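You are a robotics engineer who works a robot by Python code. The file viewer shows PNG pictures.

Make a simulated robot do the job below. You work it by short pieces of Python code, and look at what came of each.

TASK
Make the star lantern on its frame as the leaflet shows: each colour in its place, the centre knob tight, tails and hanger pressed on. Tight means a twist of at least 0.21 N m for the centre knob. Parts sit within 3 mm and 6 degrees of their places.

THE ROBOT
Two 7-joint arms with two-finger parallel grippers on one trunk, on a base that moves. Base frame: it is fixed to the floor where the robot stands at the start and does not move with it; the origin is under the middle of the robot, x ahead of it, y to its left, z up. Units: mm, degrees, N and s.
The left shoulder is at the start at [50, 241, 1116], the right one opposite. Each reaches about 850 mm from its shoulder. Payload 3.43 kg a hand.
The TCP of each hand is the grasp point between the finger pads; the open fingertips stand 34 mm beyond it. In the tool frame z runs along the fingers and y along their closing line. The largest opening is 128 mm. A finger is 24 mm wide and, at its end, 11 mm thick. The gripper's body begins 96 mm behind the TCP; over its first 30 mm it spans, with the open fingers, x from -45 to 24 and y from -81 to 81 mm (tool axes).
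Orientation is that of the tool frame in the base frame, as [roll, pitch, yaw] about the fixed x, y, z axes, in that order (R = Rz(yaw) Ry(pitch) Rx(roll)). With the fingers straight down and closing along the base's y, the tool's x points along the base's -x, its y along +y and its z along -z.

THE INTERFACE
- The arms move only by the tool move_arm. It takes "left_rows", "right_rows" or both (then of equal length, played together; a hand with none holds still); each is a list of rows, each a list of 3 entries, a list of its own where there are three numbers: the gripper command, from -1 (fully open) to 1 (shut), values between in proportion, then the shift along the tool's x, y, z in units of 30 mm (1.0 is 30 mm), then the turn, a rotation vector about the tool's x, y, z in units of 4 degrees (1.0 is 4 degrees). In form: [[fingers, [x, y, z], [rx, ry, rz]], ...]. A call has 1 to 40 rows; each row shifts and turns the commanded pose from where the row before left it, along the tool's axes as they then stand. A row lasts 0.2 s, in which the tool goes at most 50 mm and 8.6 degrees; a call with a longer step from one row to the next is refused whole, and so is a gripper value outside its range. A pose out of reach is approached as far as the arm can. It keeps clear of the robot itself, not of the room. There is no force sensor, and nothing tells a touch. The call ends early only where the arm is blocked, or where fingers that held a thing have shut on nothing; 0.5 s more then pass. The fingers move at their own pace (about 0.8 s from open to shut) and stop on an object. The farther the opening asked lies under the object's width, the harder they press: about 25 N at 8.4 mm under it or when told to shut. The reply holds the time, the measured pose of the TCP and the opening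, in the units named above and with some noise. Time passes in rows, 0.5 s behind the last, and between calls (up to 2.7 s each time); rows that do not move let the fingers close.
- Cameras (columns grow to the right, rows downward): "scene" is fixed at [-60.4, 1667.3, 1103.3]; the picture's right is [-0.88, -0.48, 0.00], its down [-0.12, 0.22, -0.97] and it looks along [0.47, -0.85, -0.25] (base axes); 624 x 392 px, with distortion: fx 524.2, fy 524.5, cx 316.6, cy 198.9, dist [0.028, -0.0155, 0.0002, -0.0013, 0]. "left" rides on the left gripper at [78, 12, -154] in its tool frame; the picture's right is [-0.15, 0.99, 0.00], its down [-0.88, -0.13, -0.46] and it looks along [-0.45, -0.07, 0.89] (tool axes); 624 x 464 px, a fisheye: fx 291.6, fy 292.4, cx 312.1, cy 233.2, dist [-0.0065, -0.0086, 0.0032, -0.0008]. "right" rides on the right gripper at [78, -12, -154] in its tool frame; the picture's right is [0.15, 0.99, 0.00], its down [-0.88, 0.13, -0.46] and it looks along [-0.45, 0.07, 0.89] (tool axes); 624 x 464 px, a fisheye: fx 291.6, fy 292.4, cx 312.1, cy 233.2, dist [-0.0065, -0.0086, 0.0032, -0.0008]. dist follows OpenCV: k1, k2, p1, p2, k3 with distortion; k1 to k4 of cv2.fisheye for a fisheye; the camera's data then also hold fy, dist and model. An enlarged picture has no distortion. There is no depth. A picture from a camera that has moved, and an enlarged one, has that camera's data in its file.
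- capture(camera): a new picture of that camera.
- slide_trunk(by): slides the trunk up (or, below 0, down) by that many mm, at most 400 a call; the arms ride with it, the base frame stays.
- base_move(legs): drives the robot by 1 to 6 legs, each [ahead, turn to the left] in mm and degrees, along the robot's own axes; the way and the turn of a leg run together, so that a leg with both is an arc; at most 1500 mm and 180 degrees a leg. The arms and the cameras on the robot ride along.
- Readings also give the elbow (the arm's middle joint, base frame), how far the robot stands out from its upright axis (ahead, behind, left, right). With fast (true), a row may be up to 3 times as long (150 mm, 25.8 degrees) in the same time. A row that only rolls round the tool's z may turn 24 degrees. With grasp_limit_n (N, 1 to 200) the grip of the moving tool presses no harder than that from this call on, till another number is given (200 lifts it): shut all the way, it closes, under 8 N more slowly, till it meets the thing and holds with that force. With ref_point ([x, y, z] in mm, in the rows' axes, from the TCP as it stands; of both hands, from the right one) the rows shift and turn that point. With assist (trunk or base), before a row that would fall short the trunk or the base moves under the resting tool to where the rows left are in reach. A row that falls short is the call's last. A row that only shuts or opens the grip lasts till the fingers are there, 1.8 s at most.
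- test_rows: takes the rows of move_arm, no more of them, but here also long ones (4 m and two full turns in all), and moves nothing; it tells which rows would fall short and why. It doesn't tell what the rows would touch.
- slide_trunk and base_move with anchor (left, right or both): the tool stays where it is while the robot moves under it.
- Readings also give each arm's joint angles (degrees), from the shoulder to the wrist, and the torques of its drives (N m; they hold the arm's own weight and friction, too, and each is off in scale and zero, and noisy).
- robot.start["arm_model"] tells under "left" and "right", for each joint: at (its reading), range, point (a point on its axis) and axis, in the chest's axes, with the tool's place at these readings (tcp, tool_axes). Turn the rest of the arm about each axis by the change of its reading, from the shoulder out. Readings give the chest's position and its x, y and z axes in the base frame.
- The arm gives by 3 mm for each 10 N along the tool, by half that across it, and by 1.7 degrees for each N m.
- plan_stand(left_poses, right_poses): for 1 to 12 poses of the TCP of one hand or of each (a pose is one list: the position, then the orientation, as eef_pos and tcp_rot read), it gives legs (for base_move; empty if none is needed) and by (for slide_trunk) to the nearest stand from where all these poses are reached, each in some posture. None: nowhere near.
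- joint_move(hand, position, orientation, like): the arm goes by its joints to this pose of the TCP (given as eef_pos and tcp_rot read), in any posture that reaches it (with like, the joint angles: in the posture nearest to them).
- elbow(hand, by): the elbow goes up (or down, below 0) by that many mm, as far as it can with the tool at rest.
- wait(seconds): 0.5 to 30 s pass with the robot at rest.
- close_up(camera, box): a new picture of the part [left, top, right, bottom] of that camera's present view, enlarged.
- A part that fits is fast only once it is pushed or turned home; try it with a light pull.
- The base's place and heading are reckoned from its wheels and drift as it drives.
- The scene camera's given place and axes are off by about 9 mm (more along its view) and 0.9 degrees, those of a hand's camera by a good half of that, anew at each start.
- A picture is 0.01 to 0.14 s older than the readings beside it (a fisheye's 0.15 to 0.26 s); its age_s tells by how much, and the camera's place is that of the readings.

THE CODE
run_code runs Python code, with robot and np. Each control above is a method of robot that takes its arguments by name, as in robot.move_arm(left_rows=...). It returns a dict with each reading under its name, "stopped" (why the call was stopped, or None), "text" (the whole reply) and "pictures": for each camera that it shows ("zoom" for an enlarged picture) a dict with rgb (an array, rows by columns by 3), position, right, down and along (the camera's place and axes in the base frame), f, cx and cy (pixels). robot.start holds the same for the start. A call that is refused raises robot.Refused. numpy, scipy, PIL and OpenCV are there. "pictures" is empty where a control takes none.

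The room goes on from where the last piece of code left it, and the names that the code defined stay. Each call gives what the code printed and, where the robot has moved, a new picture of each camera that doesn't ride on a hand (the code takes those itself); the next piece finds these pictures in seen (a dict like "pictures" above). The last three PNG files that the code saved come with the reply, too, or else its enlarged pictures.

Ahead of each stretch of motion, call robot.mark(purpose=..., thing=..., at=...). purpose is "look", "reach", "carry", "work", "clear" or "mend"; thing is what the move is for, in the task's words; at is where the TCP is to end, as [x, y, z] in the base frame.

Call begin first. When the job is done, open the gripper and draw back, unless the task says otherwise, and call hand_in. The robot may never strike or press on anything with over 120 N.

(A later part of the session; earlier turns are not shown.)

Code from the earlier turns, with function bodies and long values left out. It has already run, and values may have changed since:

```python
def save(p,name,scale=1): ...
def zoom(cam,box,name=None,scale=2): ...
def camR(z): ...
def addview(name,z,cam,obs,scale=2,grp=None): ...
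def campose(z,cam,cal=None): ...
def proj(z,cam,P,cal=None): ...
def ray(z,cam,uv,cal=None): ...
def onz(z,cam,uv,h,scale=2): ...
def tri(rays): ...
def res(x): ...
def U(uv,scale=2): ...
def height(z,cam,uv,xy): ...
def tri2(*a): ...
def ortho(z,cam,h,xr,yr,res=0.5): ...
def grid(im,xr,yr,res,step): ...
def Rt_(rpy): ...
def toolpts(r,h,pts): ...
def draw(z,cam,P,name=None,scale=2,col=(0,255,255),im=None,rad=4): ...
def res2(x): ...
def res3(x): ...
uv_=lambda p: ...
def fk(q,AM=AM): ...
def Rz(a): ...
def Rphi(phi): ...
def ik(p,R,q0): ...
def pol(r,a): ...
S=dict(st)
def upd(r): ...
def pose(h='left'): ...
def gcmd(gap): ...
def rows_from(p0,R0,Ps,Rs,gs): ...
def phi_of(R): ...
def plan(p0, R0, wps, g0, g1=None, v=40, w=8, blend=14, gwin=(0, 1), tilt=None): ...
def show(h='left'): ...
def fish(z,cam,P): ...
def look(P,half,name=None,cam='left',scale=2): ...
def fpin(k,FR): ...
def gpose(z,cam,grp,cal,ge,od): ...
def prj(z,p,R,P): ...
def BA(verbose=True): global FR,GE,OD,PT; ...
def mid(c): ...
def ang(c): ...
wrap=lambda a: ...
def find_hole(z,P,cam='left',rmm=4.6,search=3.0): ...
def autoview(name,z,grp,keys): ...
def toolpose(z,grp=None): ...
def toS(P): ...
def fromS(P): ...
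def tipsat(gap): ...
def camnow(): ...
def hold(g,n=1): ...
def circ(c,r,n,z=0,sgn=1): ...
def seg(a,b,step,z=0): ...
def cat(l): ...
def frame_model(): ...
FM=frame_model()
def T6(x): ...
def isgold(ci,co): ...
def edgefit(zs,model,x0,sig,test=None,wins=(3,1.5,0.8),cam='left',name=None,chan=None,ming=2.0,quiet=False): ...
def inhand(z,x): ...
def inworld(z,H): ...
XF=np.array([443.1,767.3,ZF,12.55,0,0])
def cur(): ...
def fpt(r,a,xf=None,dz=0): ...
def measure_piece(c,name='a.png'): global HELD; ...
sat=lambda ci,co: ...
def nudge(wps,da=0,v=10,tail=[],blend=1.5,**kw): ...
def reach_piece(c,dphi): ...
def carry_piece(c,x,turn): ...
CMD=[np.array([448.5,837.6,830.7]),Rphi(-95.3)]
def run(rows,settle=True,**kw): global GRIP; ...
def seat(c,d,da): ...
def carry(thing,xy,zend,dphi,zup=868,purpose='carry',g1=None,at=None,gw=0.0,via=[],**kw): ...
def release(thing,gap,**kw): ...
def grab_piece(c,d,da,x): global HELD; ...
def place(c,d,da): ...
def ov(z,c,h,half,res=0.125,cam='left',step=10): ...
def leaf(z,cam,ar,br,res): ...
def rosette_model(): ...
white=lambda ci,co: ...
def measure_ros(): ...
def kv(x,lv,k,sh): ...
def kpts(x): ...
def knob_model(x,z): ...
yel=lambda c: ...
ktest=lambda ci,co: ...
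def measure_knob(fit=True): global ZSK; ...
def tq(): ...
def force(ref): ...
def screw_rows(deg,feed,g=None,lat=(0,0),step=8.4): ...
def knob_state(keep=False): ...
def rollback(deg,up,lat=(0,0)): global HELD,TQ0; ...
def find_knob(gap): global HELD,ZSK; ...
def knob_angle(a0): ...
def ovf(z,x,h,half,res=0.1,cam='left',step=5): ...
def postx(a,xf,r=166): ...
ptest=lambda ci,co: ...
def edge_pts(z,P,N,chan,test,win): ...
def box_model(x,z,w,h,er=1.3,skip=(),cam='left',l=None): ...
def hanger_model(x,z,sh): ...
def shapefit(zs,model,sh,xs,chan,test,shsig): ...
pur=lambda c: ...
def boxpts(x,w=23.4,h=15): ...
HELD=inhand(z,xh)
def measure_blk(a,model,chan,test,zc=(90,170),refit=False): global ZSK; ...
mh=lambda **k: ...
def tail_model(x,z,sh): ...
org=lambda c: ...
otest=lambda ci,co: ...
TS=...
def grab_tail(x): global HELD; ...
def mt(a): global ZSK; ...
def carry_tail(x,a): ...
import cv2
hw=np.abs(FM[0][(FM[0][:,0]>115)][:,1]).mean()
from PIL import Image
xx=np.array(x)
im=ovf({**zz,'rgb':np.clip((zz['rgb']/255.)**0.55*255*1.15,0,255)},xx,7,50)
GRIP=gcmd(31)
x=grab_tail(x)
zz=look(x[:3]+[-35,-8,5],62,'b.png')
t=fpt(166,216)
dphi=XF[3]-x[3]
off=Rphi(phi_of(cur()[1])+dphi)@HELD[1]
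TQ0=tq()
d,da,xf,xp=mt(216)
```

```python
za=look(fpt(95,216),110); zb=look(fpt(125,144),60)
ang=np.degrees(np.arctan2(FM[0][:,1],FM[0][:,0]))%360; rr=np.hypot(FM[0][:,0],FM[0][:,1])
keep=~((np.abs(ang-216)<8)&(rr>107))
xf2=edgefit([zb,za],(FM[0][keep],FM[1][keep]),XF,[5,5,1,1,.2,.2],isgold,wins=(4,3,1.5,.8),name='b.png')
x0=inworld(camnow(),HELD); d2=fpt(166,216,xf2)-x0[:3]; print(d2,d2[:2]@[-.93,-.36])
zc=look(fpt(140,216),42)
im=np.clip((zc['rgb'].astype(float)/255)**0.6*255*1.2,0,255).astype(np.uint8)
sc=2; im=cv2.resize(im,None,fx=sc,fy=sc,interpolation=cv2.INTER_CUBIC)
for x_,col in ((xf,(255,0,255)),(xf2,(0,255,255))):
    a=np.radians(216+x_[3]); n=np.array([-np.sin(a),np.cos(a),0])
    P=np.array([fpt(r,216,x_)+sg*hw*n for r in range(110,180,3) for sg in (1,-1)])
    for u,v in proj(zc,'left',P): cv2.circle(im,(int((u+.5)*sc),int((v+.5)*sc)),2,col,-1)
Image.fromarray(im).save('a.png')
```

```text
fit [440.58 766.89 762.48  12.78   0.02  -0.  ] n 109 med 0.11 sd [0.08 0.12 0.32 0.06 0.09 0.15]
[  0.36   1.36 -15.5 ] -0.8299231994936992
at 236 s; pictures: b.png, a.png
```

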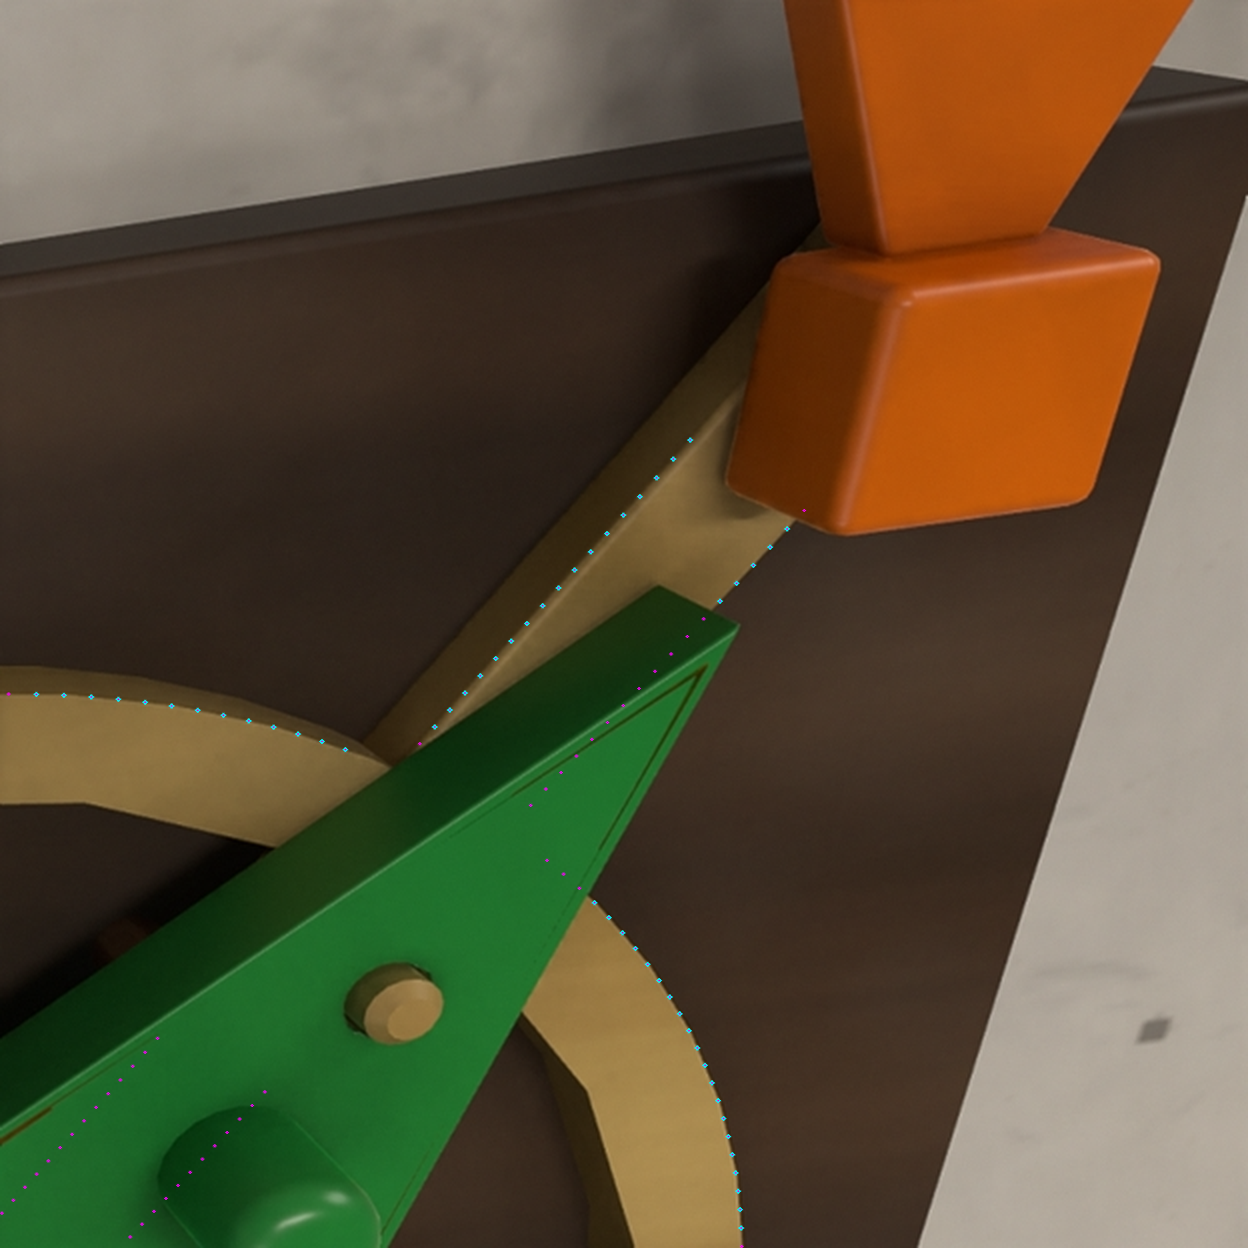

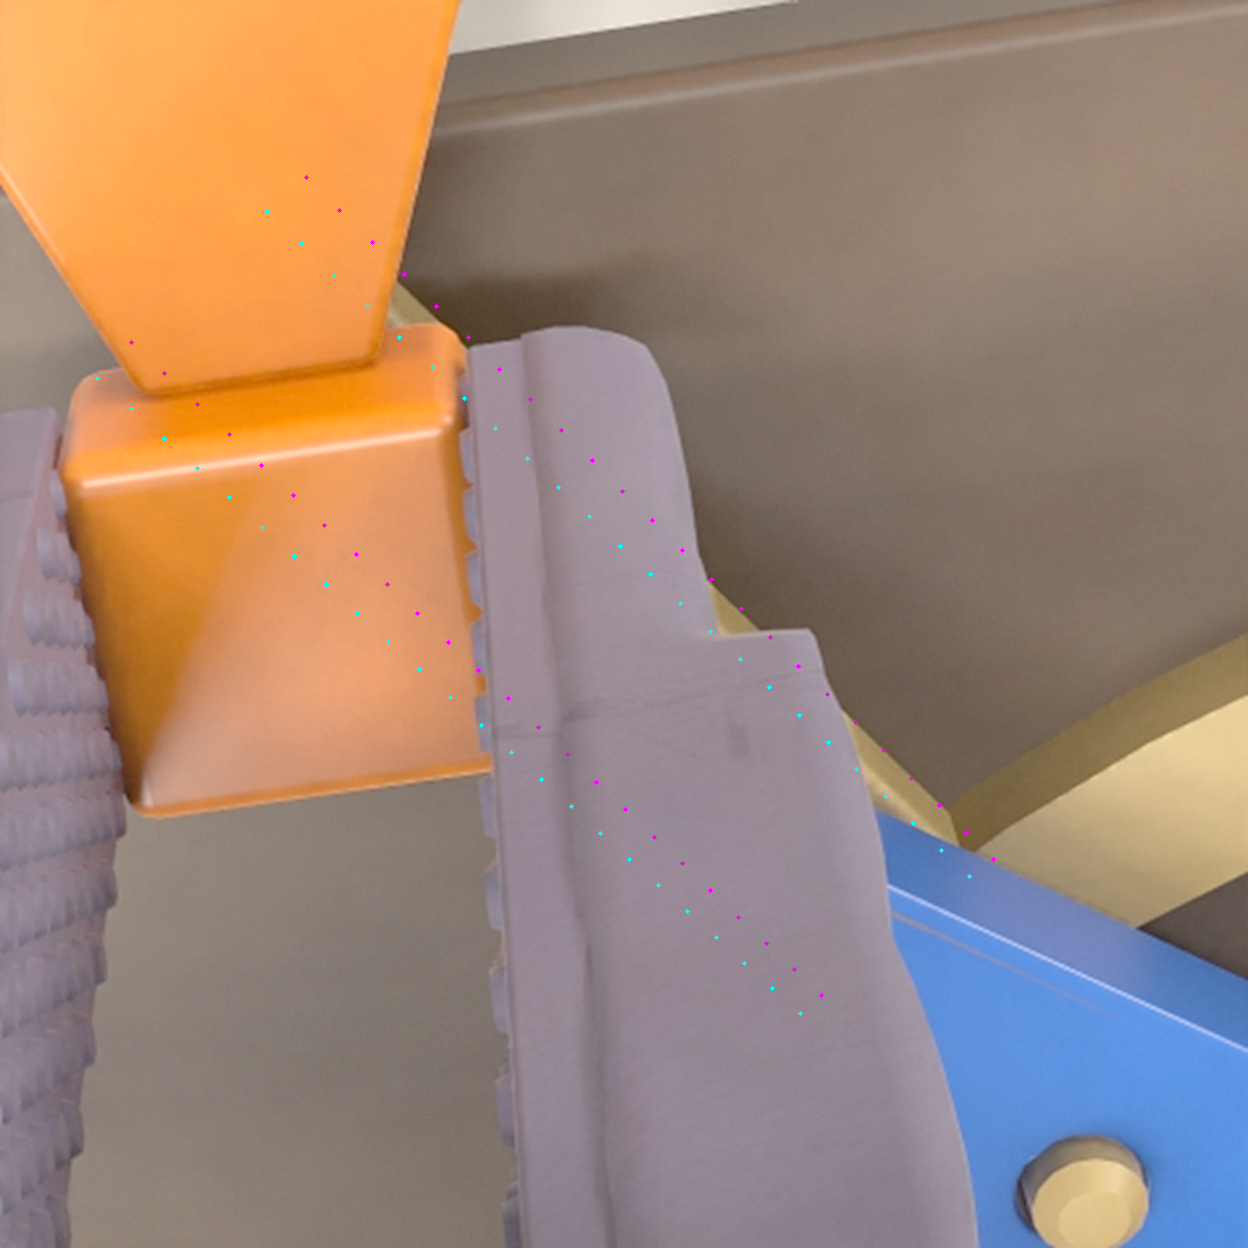

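```python
d=np.array([0.15,1.55,-15.5]); p=cur()[0]
robot.mark(purpose='carry',thing='tail',at=[float(v) for v in p+d])
nudge([[d[0],d[1],-2.0],[d[0],d[1],-12.0]],-0.35,v=4)
force(TQ0); ZSK=look(toS(fpt(166,216)+[0,0,10])[0],40,'c.png',cam='scene')
```

```text
t 237.9 stop None [332.5 644.  806.5] [179.8, 0.0, -167.9] phi 12.1 gap 22.9 
 q [54.8, 110.2, -79.9, 133.3, 82.2, -65.4, 47.9] tq [0.54, 4.65, 5.3, 0.64, -0.06, 0.08, -0.13] elbow [99.9, 786.6, 1172.1] chest [27.2, 251.8, 1116.9] [28.9, 254.7, -10.0]
 cur [332.03 644.66 806.51] CMD [331.54 645.61 805.99] err [ 0.49 -0.95  0.52] [0.17 0.12 0.33]
 force on tool [ 0.13  0.39 -1.05] dtau7 0.02
at 238 s; pictures: scene, c.png
```

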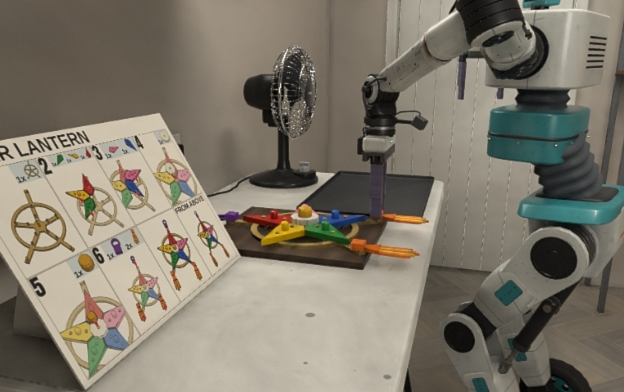

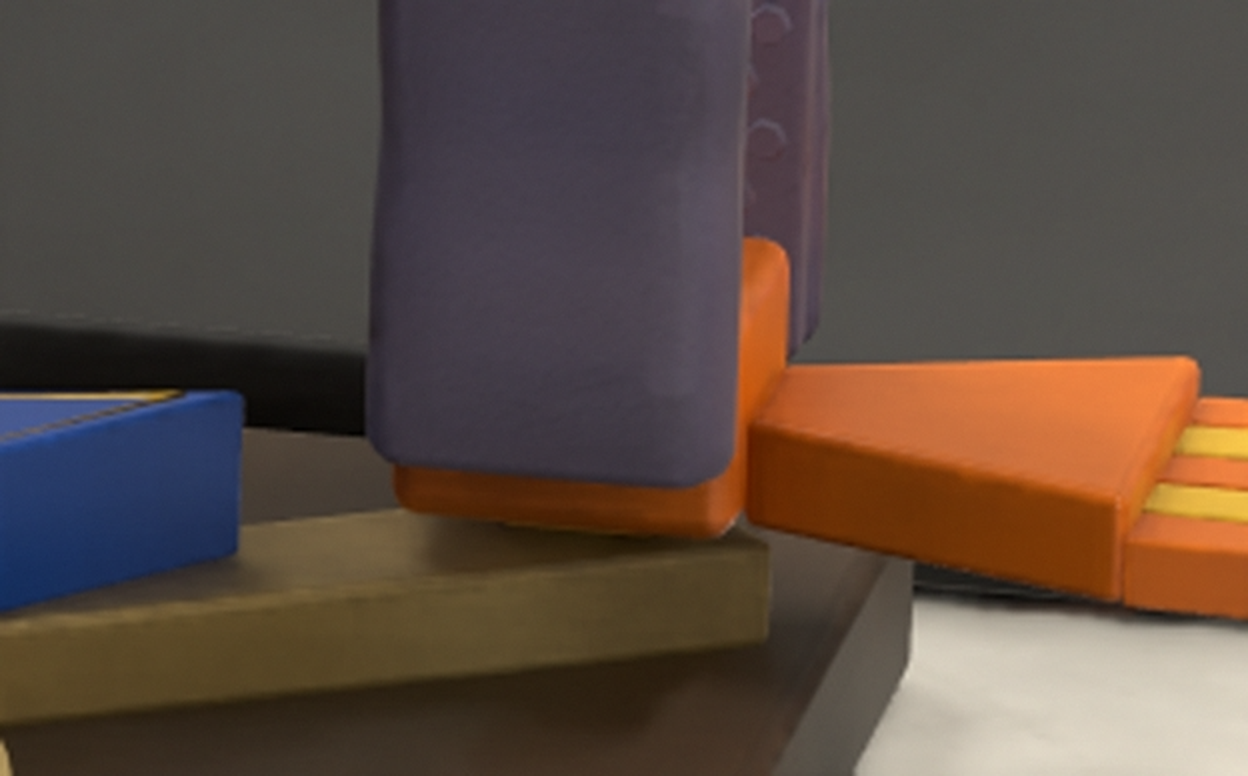

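```python
p=cur()[0]; robot.mark(purpose='work',thing='tail',at=[float(v) for v in p+[0,0,-3.3]])
nudge([[0,0,-12.3]],0,v=4)
force(TQ0); ZP=look(toS(fpt(166,216)+[0,0,10])[0],40,'c.png',cam='scene')
```

```text
t 239.7 stop None [331.3 644.9 803.8] [179.7, 0.2, -167.8] phi 12.2 gap 22.9 
 q [54.3, 109.8, -80.3, 133.0, 81.4, -64.6, 48.3] tq [-3.29, 1.33, -0.33, 0.27, 0.02, 0.89, -0.21] elbow [102.1, 785.0, 1168.1] chest [27.2, 251.3, 1116.5] [28.9, 254.7, -10.0]
 cur [331.05 644.29 803.27] CMD [331.58 645.58 793.69] err [-0.53 -1.29  9.58] [ 0.36 -0.14  0.47]
 force on tool [-2.03  2.25 26.38] dtau7 -0.06
at 240 s; pictures: scene, c.png
```

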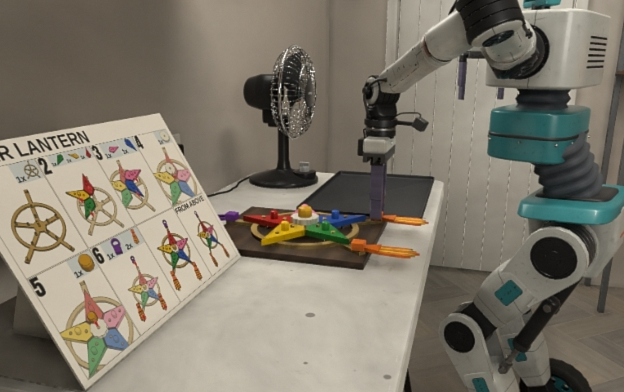

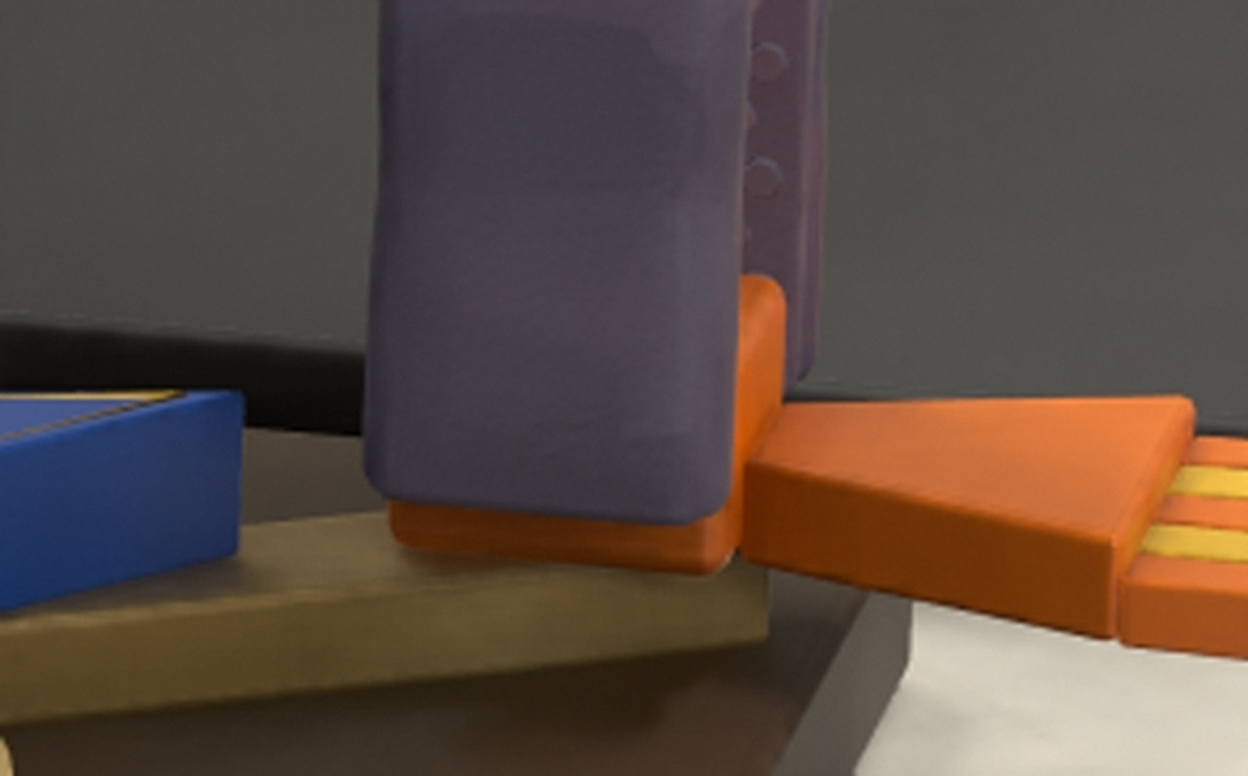

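```python
p=cur()[0]; robot.mark(purpose='work',thing='tail',at=[float(v) for v in p+[0,0,2]])
nudge([[0,0,12.2]],0,v=5)
force(TQ0); ZQ=look(toS(fpt(166,216)+[0,0,10])[0],40,'c.png',cam='scene')
```

```text
t 241.5 stop None [329.6 643.9 804.5] [180.0, -0.1, -167.9] phi 12.1 gap 22.9 
 q [54.3, 110.3, -79.9, 133.4, 82.1, -64.8, 48.0] tq [0.32, 4.89, 5.13, 0.74, -0.12, 0.13, -0.19] elbow [99.1, 787.3, 1171.6] chest [27.5, 252.1, 1115.8] [28.9, 254.7, -10.0]
 cur [329.96 644.01 804.5 ] CMD [331.61 645.66 805.89] err [-1.65 -1.65 -1.39] [-0.02  0.09  0.35]
 force on tool [-0.05  0.36 -0.16] dtau7 -0.04
at 242 s; pictures: scene, c.png
```

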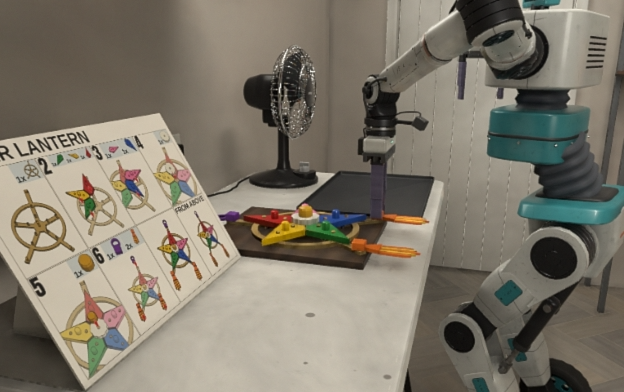

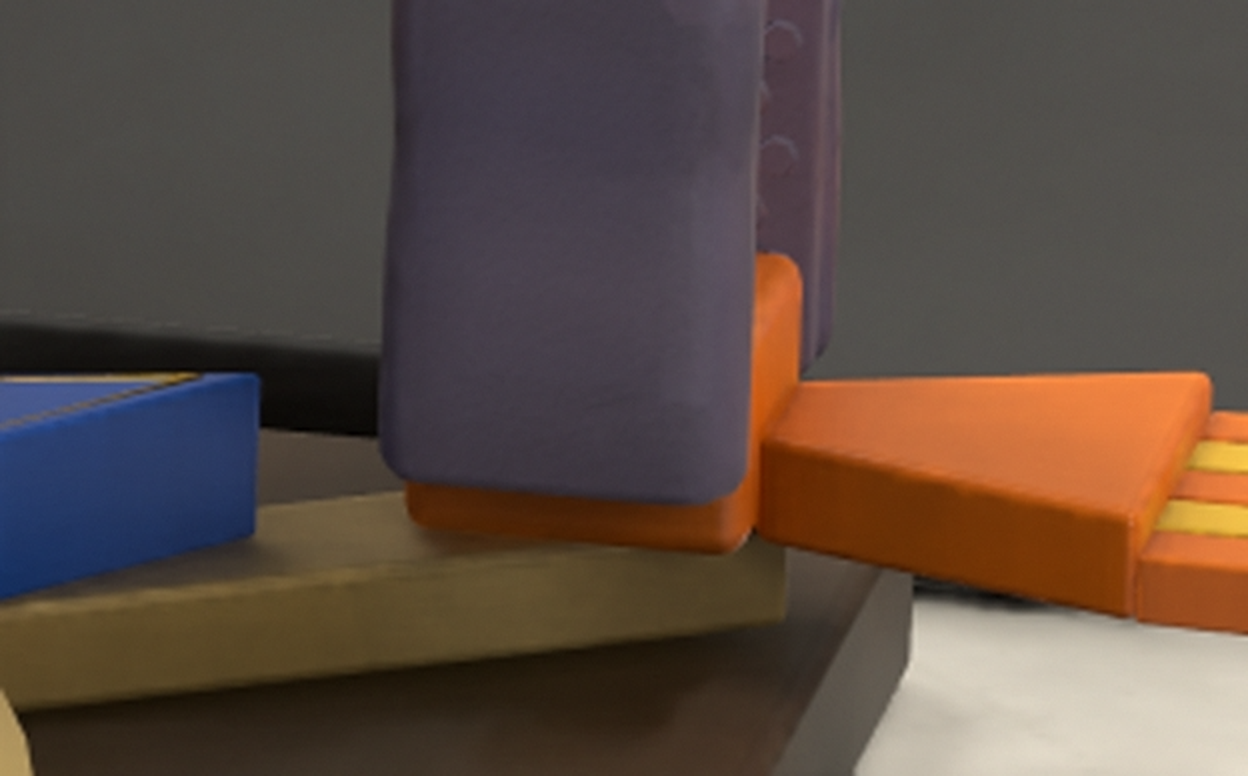

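```python
p=cur()[0]; robot.mark(purpose='work',thing='tail',at=[float(v) for v in p+[.8,0,-1.5]])
nudge([[0.8,0,-2.8]],0,v=4,settle=False)
release('tail',36)
p,R=cur(); CMD[0],CMD[1]=p,R
robot.mark(purpose='clear',thing='star lantern',at=[315.,630.,985.])
run(plan(p,R,[(p[0],p[1],865,0),(315,630,985,0)],GRIP,-1,gwin=(0.35,1),v=40))
zf=look(fpt(40,180),260,'a.png'); zs_=look(toS(fpt(20,180)+[0,0,10])[0],270,'c.png',cam='scene')
zl=zoom('scene',[110,195,245,325],'b.png',2)
```

```text
t 242.0 stop None [332.6 642.9 803.8] [179.8, 0.0, -167.8] phi 12.2 gap 22.9 
 q [54.1, 109.9, -79.9, 133.4, 81.5, -64.8, 48.6] tq [0.68, 4.5, 5.96, 0.27, -0.13, 0.23, -0.32] elbow [101.4, 787.5, 1171.8] chest [27.4, 252.0, 1115.9] [28.9, 254.7, -10.0]
 cur [331.74 643.51 803.62] CMD [332.42 645.66 803.09] err [-0.68 -2.14  0.53] [0.17 0.04 0.46]
t 242.8 stop None [331.9 643.3 803. ] [179.8, 0.0, -168.2] phi 11.8 gap 35.9 
 q [54.0, 109.8, -80.0, 133.3, 81.4, -64.7, 48.2] tq [0.4, 4.16, 5.42, 0.16, 0.03, -0.01, -0.2] elbow [101.7, 782.2, 1166.7] chest [27.5, 252.0, 1115.8] [28.9, 254.7, -10.0]
 cur [331.83 643.31 802.91] CMD [332.42 645.66 803.09] err [-0.58 -2.34 -0.18] [0.2  0.05 0.06]
t 245.2 stop None [312.9 631.4 984.7] [-179.7, -0.4, -168.1] phi 11.9 gap 127.6 
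 q [66.2, 117.8, -48.0, 135.2, 112.8, -96.4, 44.3] tq [-1.22, 2.58, 4.95, -2.52, -0.05, 0.12, -0.12] elbow [53.5, 775.9, 1180.6] chest [27.7, 251.3, 1115.2] [28.9, 254.7, -10.0]
 cur [313.28 631.36 985.36] CMD [315. 630. 985.] err [-1.72  1.36  0.36] [-0.38  0.26  0.03]
at 245 s; pictures: scene, a.png, c.png, b.png
```

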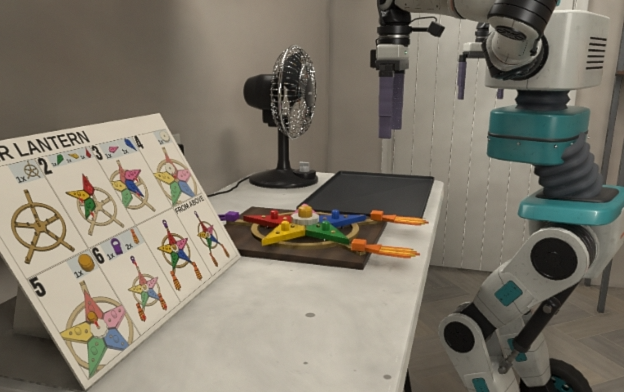

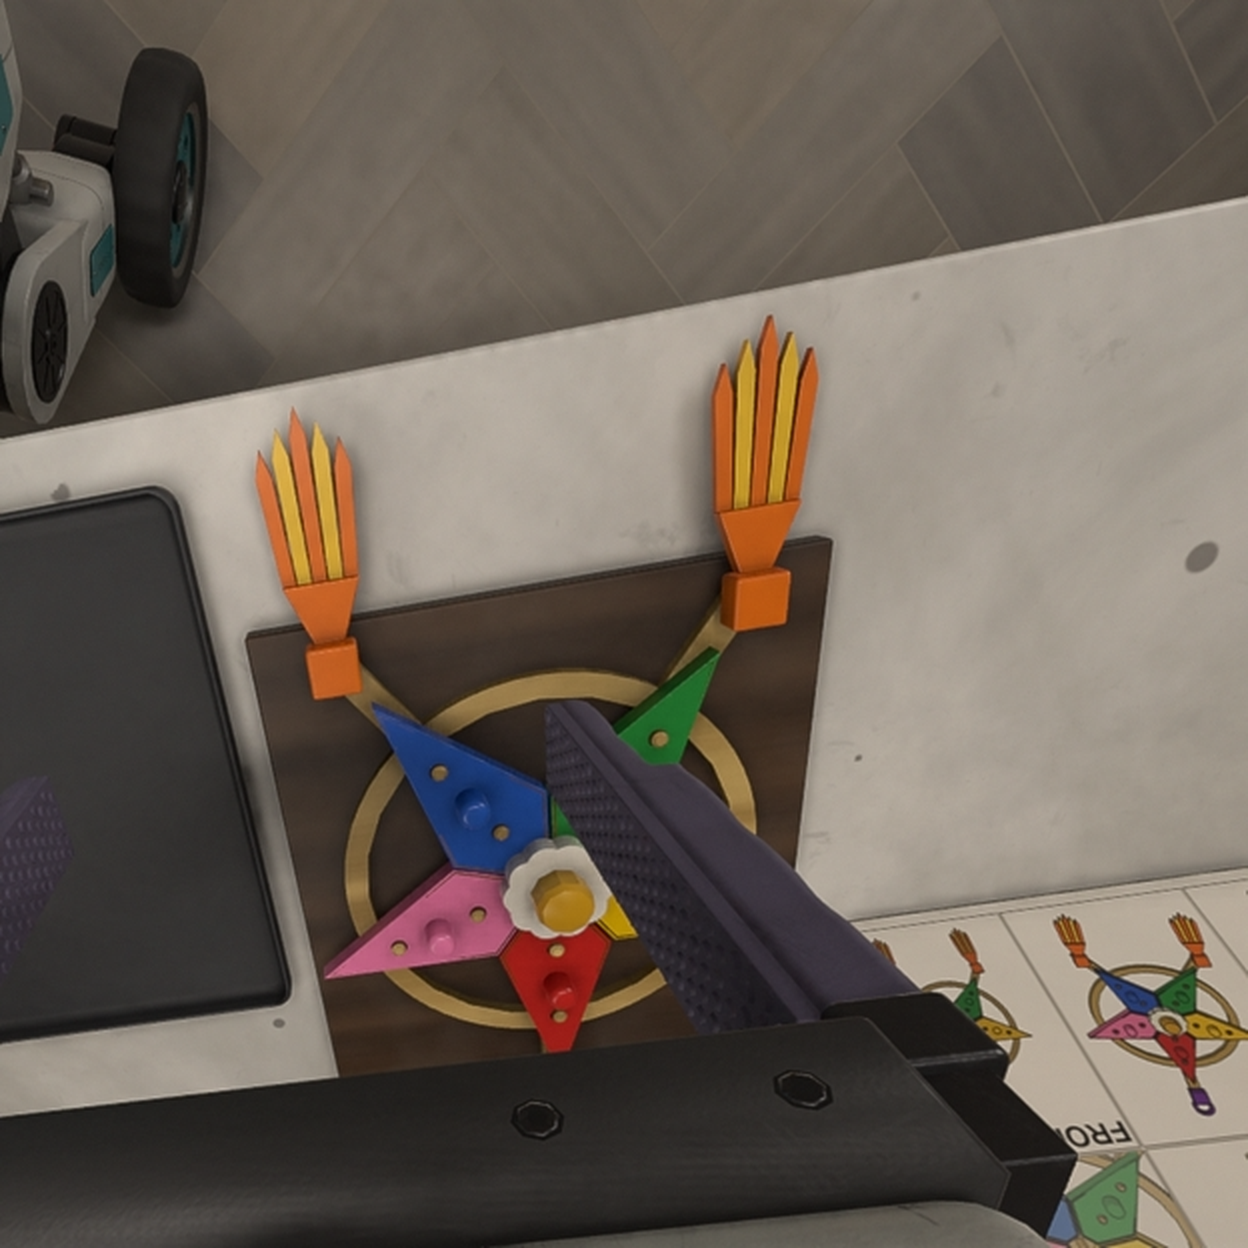

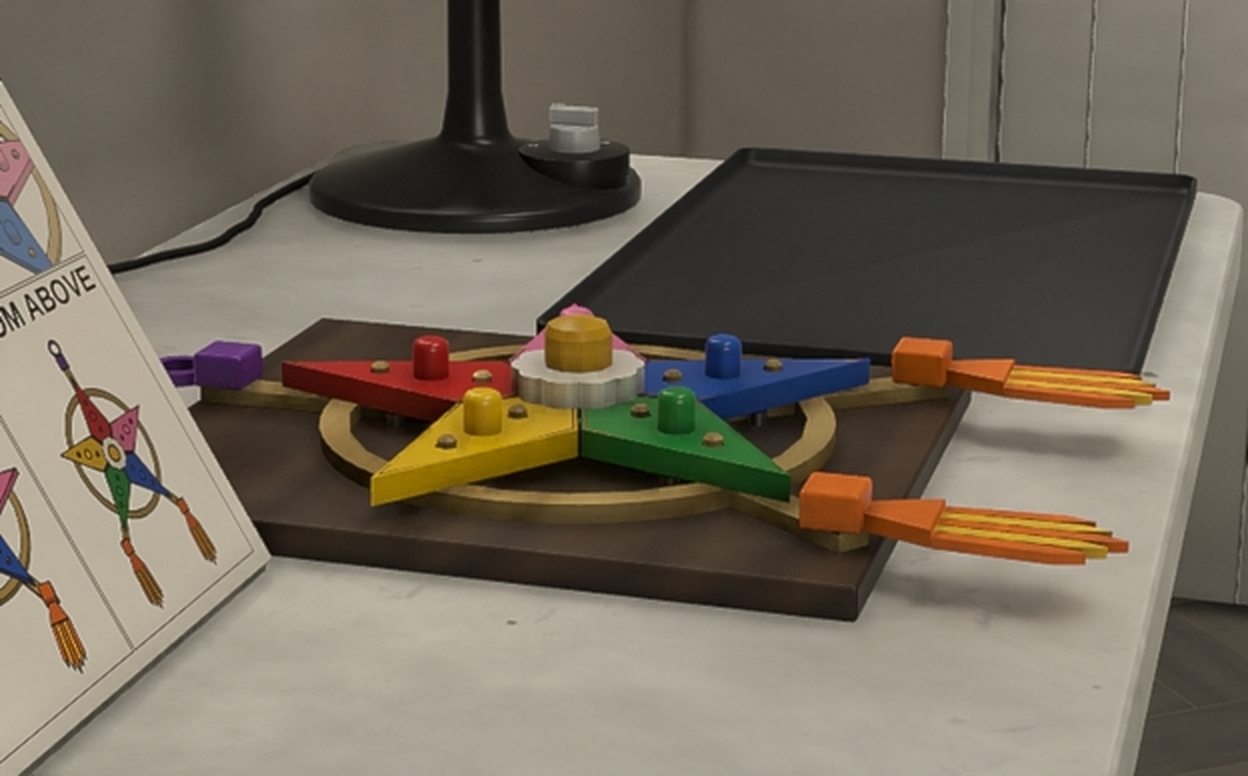

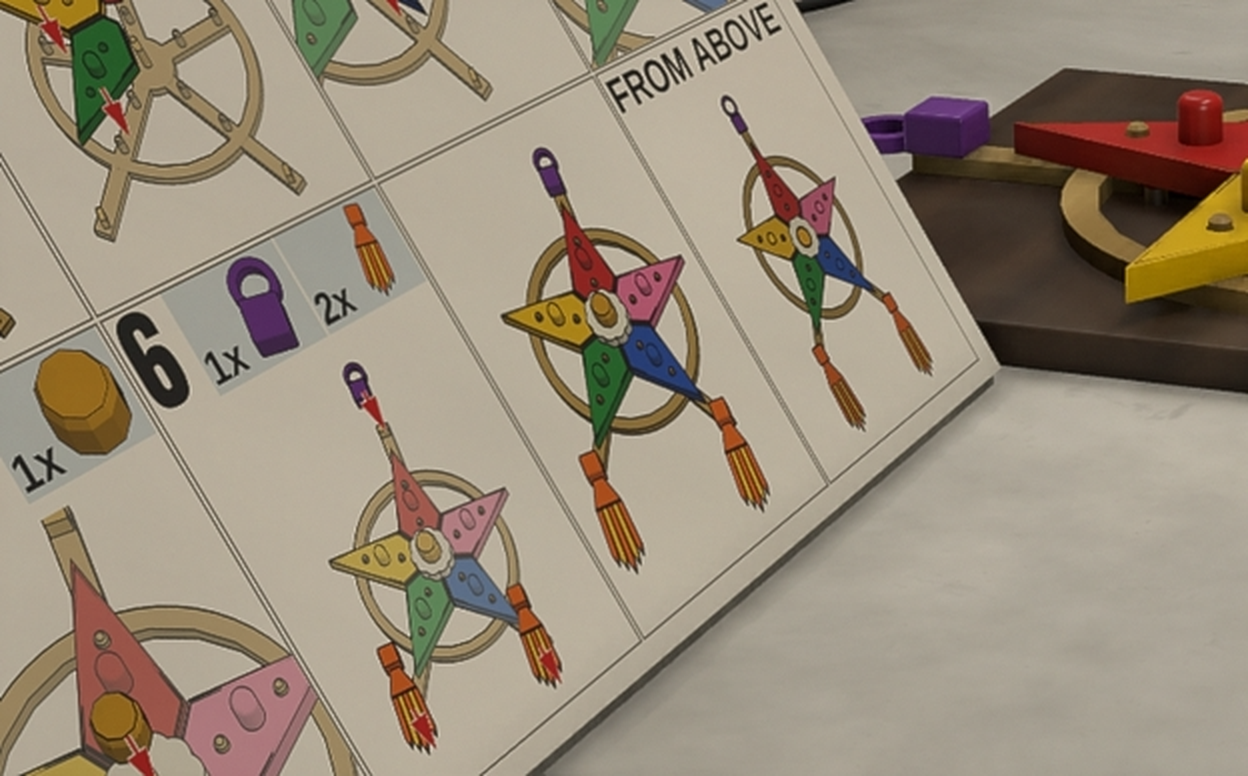

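```python
zf=look(fpt(20,180),170)
xf=edgefit([zf],FM,XF,[5,5,2,1,.3,.3],isgold,wins=(3,1.5,.8))
for a in (144,216):
    x0=np.r_[fpt(166,a,xf),xf[3],0,0]; zh=look(x0[:3]+[-35,-7,5],70)
    xp=edgefit([zh],tail_model(x0,zh,TS),x0,[3,3,1,5,.5,.5],otest,wins=(2,1,.6),chan=org,ming=1)
    print(a,'tail minus place',xp-x0)
ims=[np.asarray(look(toS(P)[0],45,cam='scene')['rgb']).astype(np.uint8) for P in (fpt(166,0)+[0,0,8],fpt(0,0)+[0,0,22],fpt(166,144)+[0,0,8],fpt(166,216)+[0,0,8])]
Image.fromarray(np.vstack([np.hstack(ims[:2]),np.hstack(ims[2:])])).save('a.png')
s0=np.asarray(robot.start['pictures']['scene']['rgb']).astype(np.uint8); s1=np.asarray(robot.capture(camera='scene')['pictures']['scene']['rgb']).astype(np.uint8)
Image.fromarray(np.hstack([s0,s1])).save('b.png'); print(S['left_finger_gap'],S['right_finger_gap'])
```

```text
fit [441.57 767.62 763.87  12.71   0.08  -0.2 ] n 206 med 0.10 sd [0.1  0.08 0.19 0.04 0.1  0.06]
fit [289.62 834.11 762.46  12.35  -0.15  -0.18] n 127 med 0.15 sd [0.15 0.4  0.68 0.2  0.33 0.39]
144 tail minus place [ 0.53  0.86 -0.98 -0.36 -0.15 -0.18]
fit [332.45 643.3  763.36  12.44   1.08  -0.11] n 131 med 0.23 sd [0.22 0.07 0.72 0.05 0.29 0.43]
216 tail minus place [ 0.42  0.41  0.05 -0.28  1.08 -0.11]
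127.6 127.9
at 245 s; pictures: a.png, b.png
```

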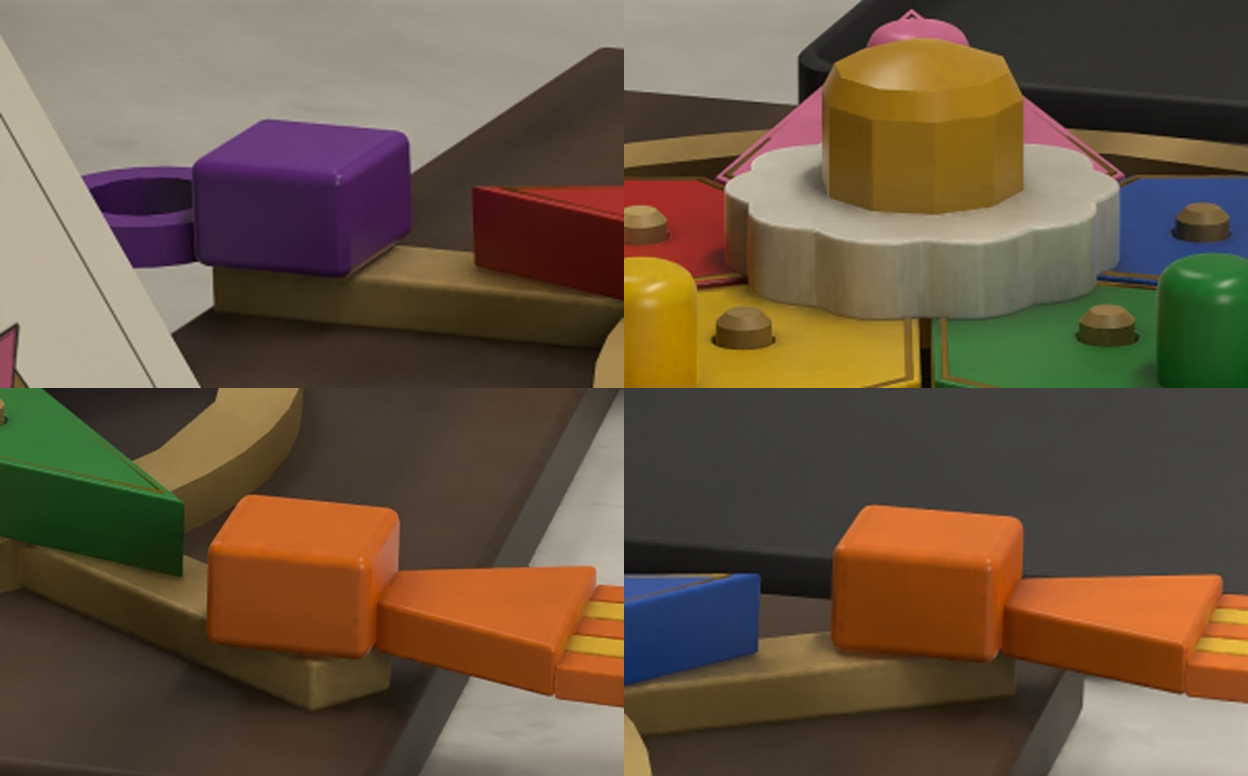

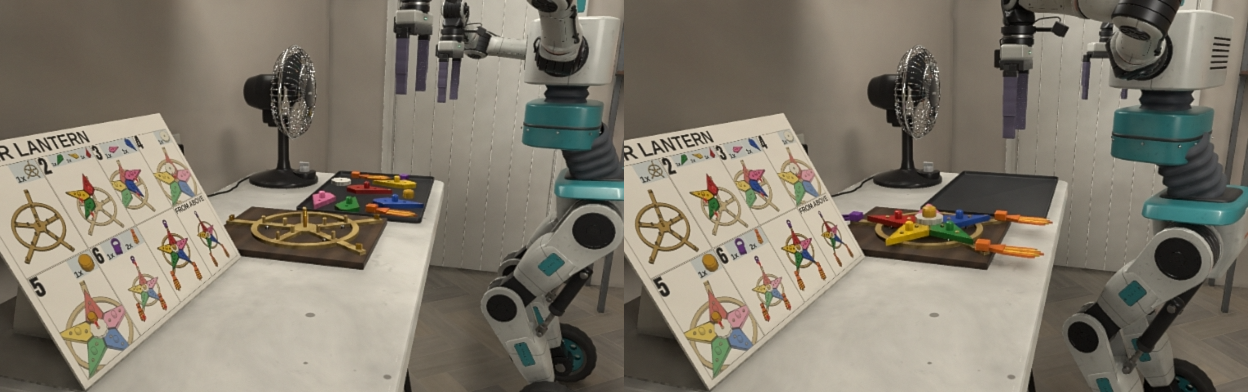

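Request:
hand_in()

```text
Handed in.
```

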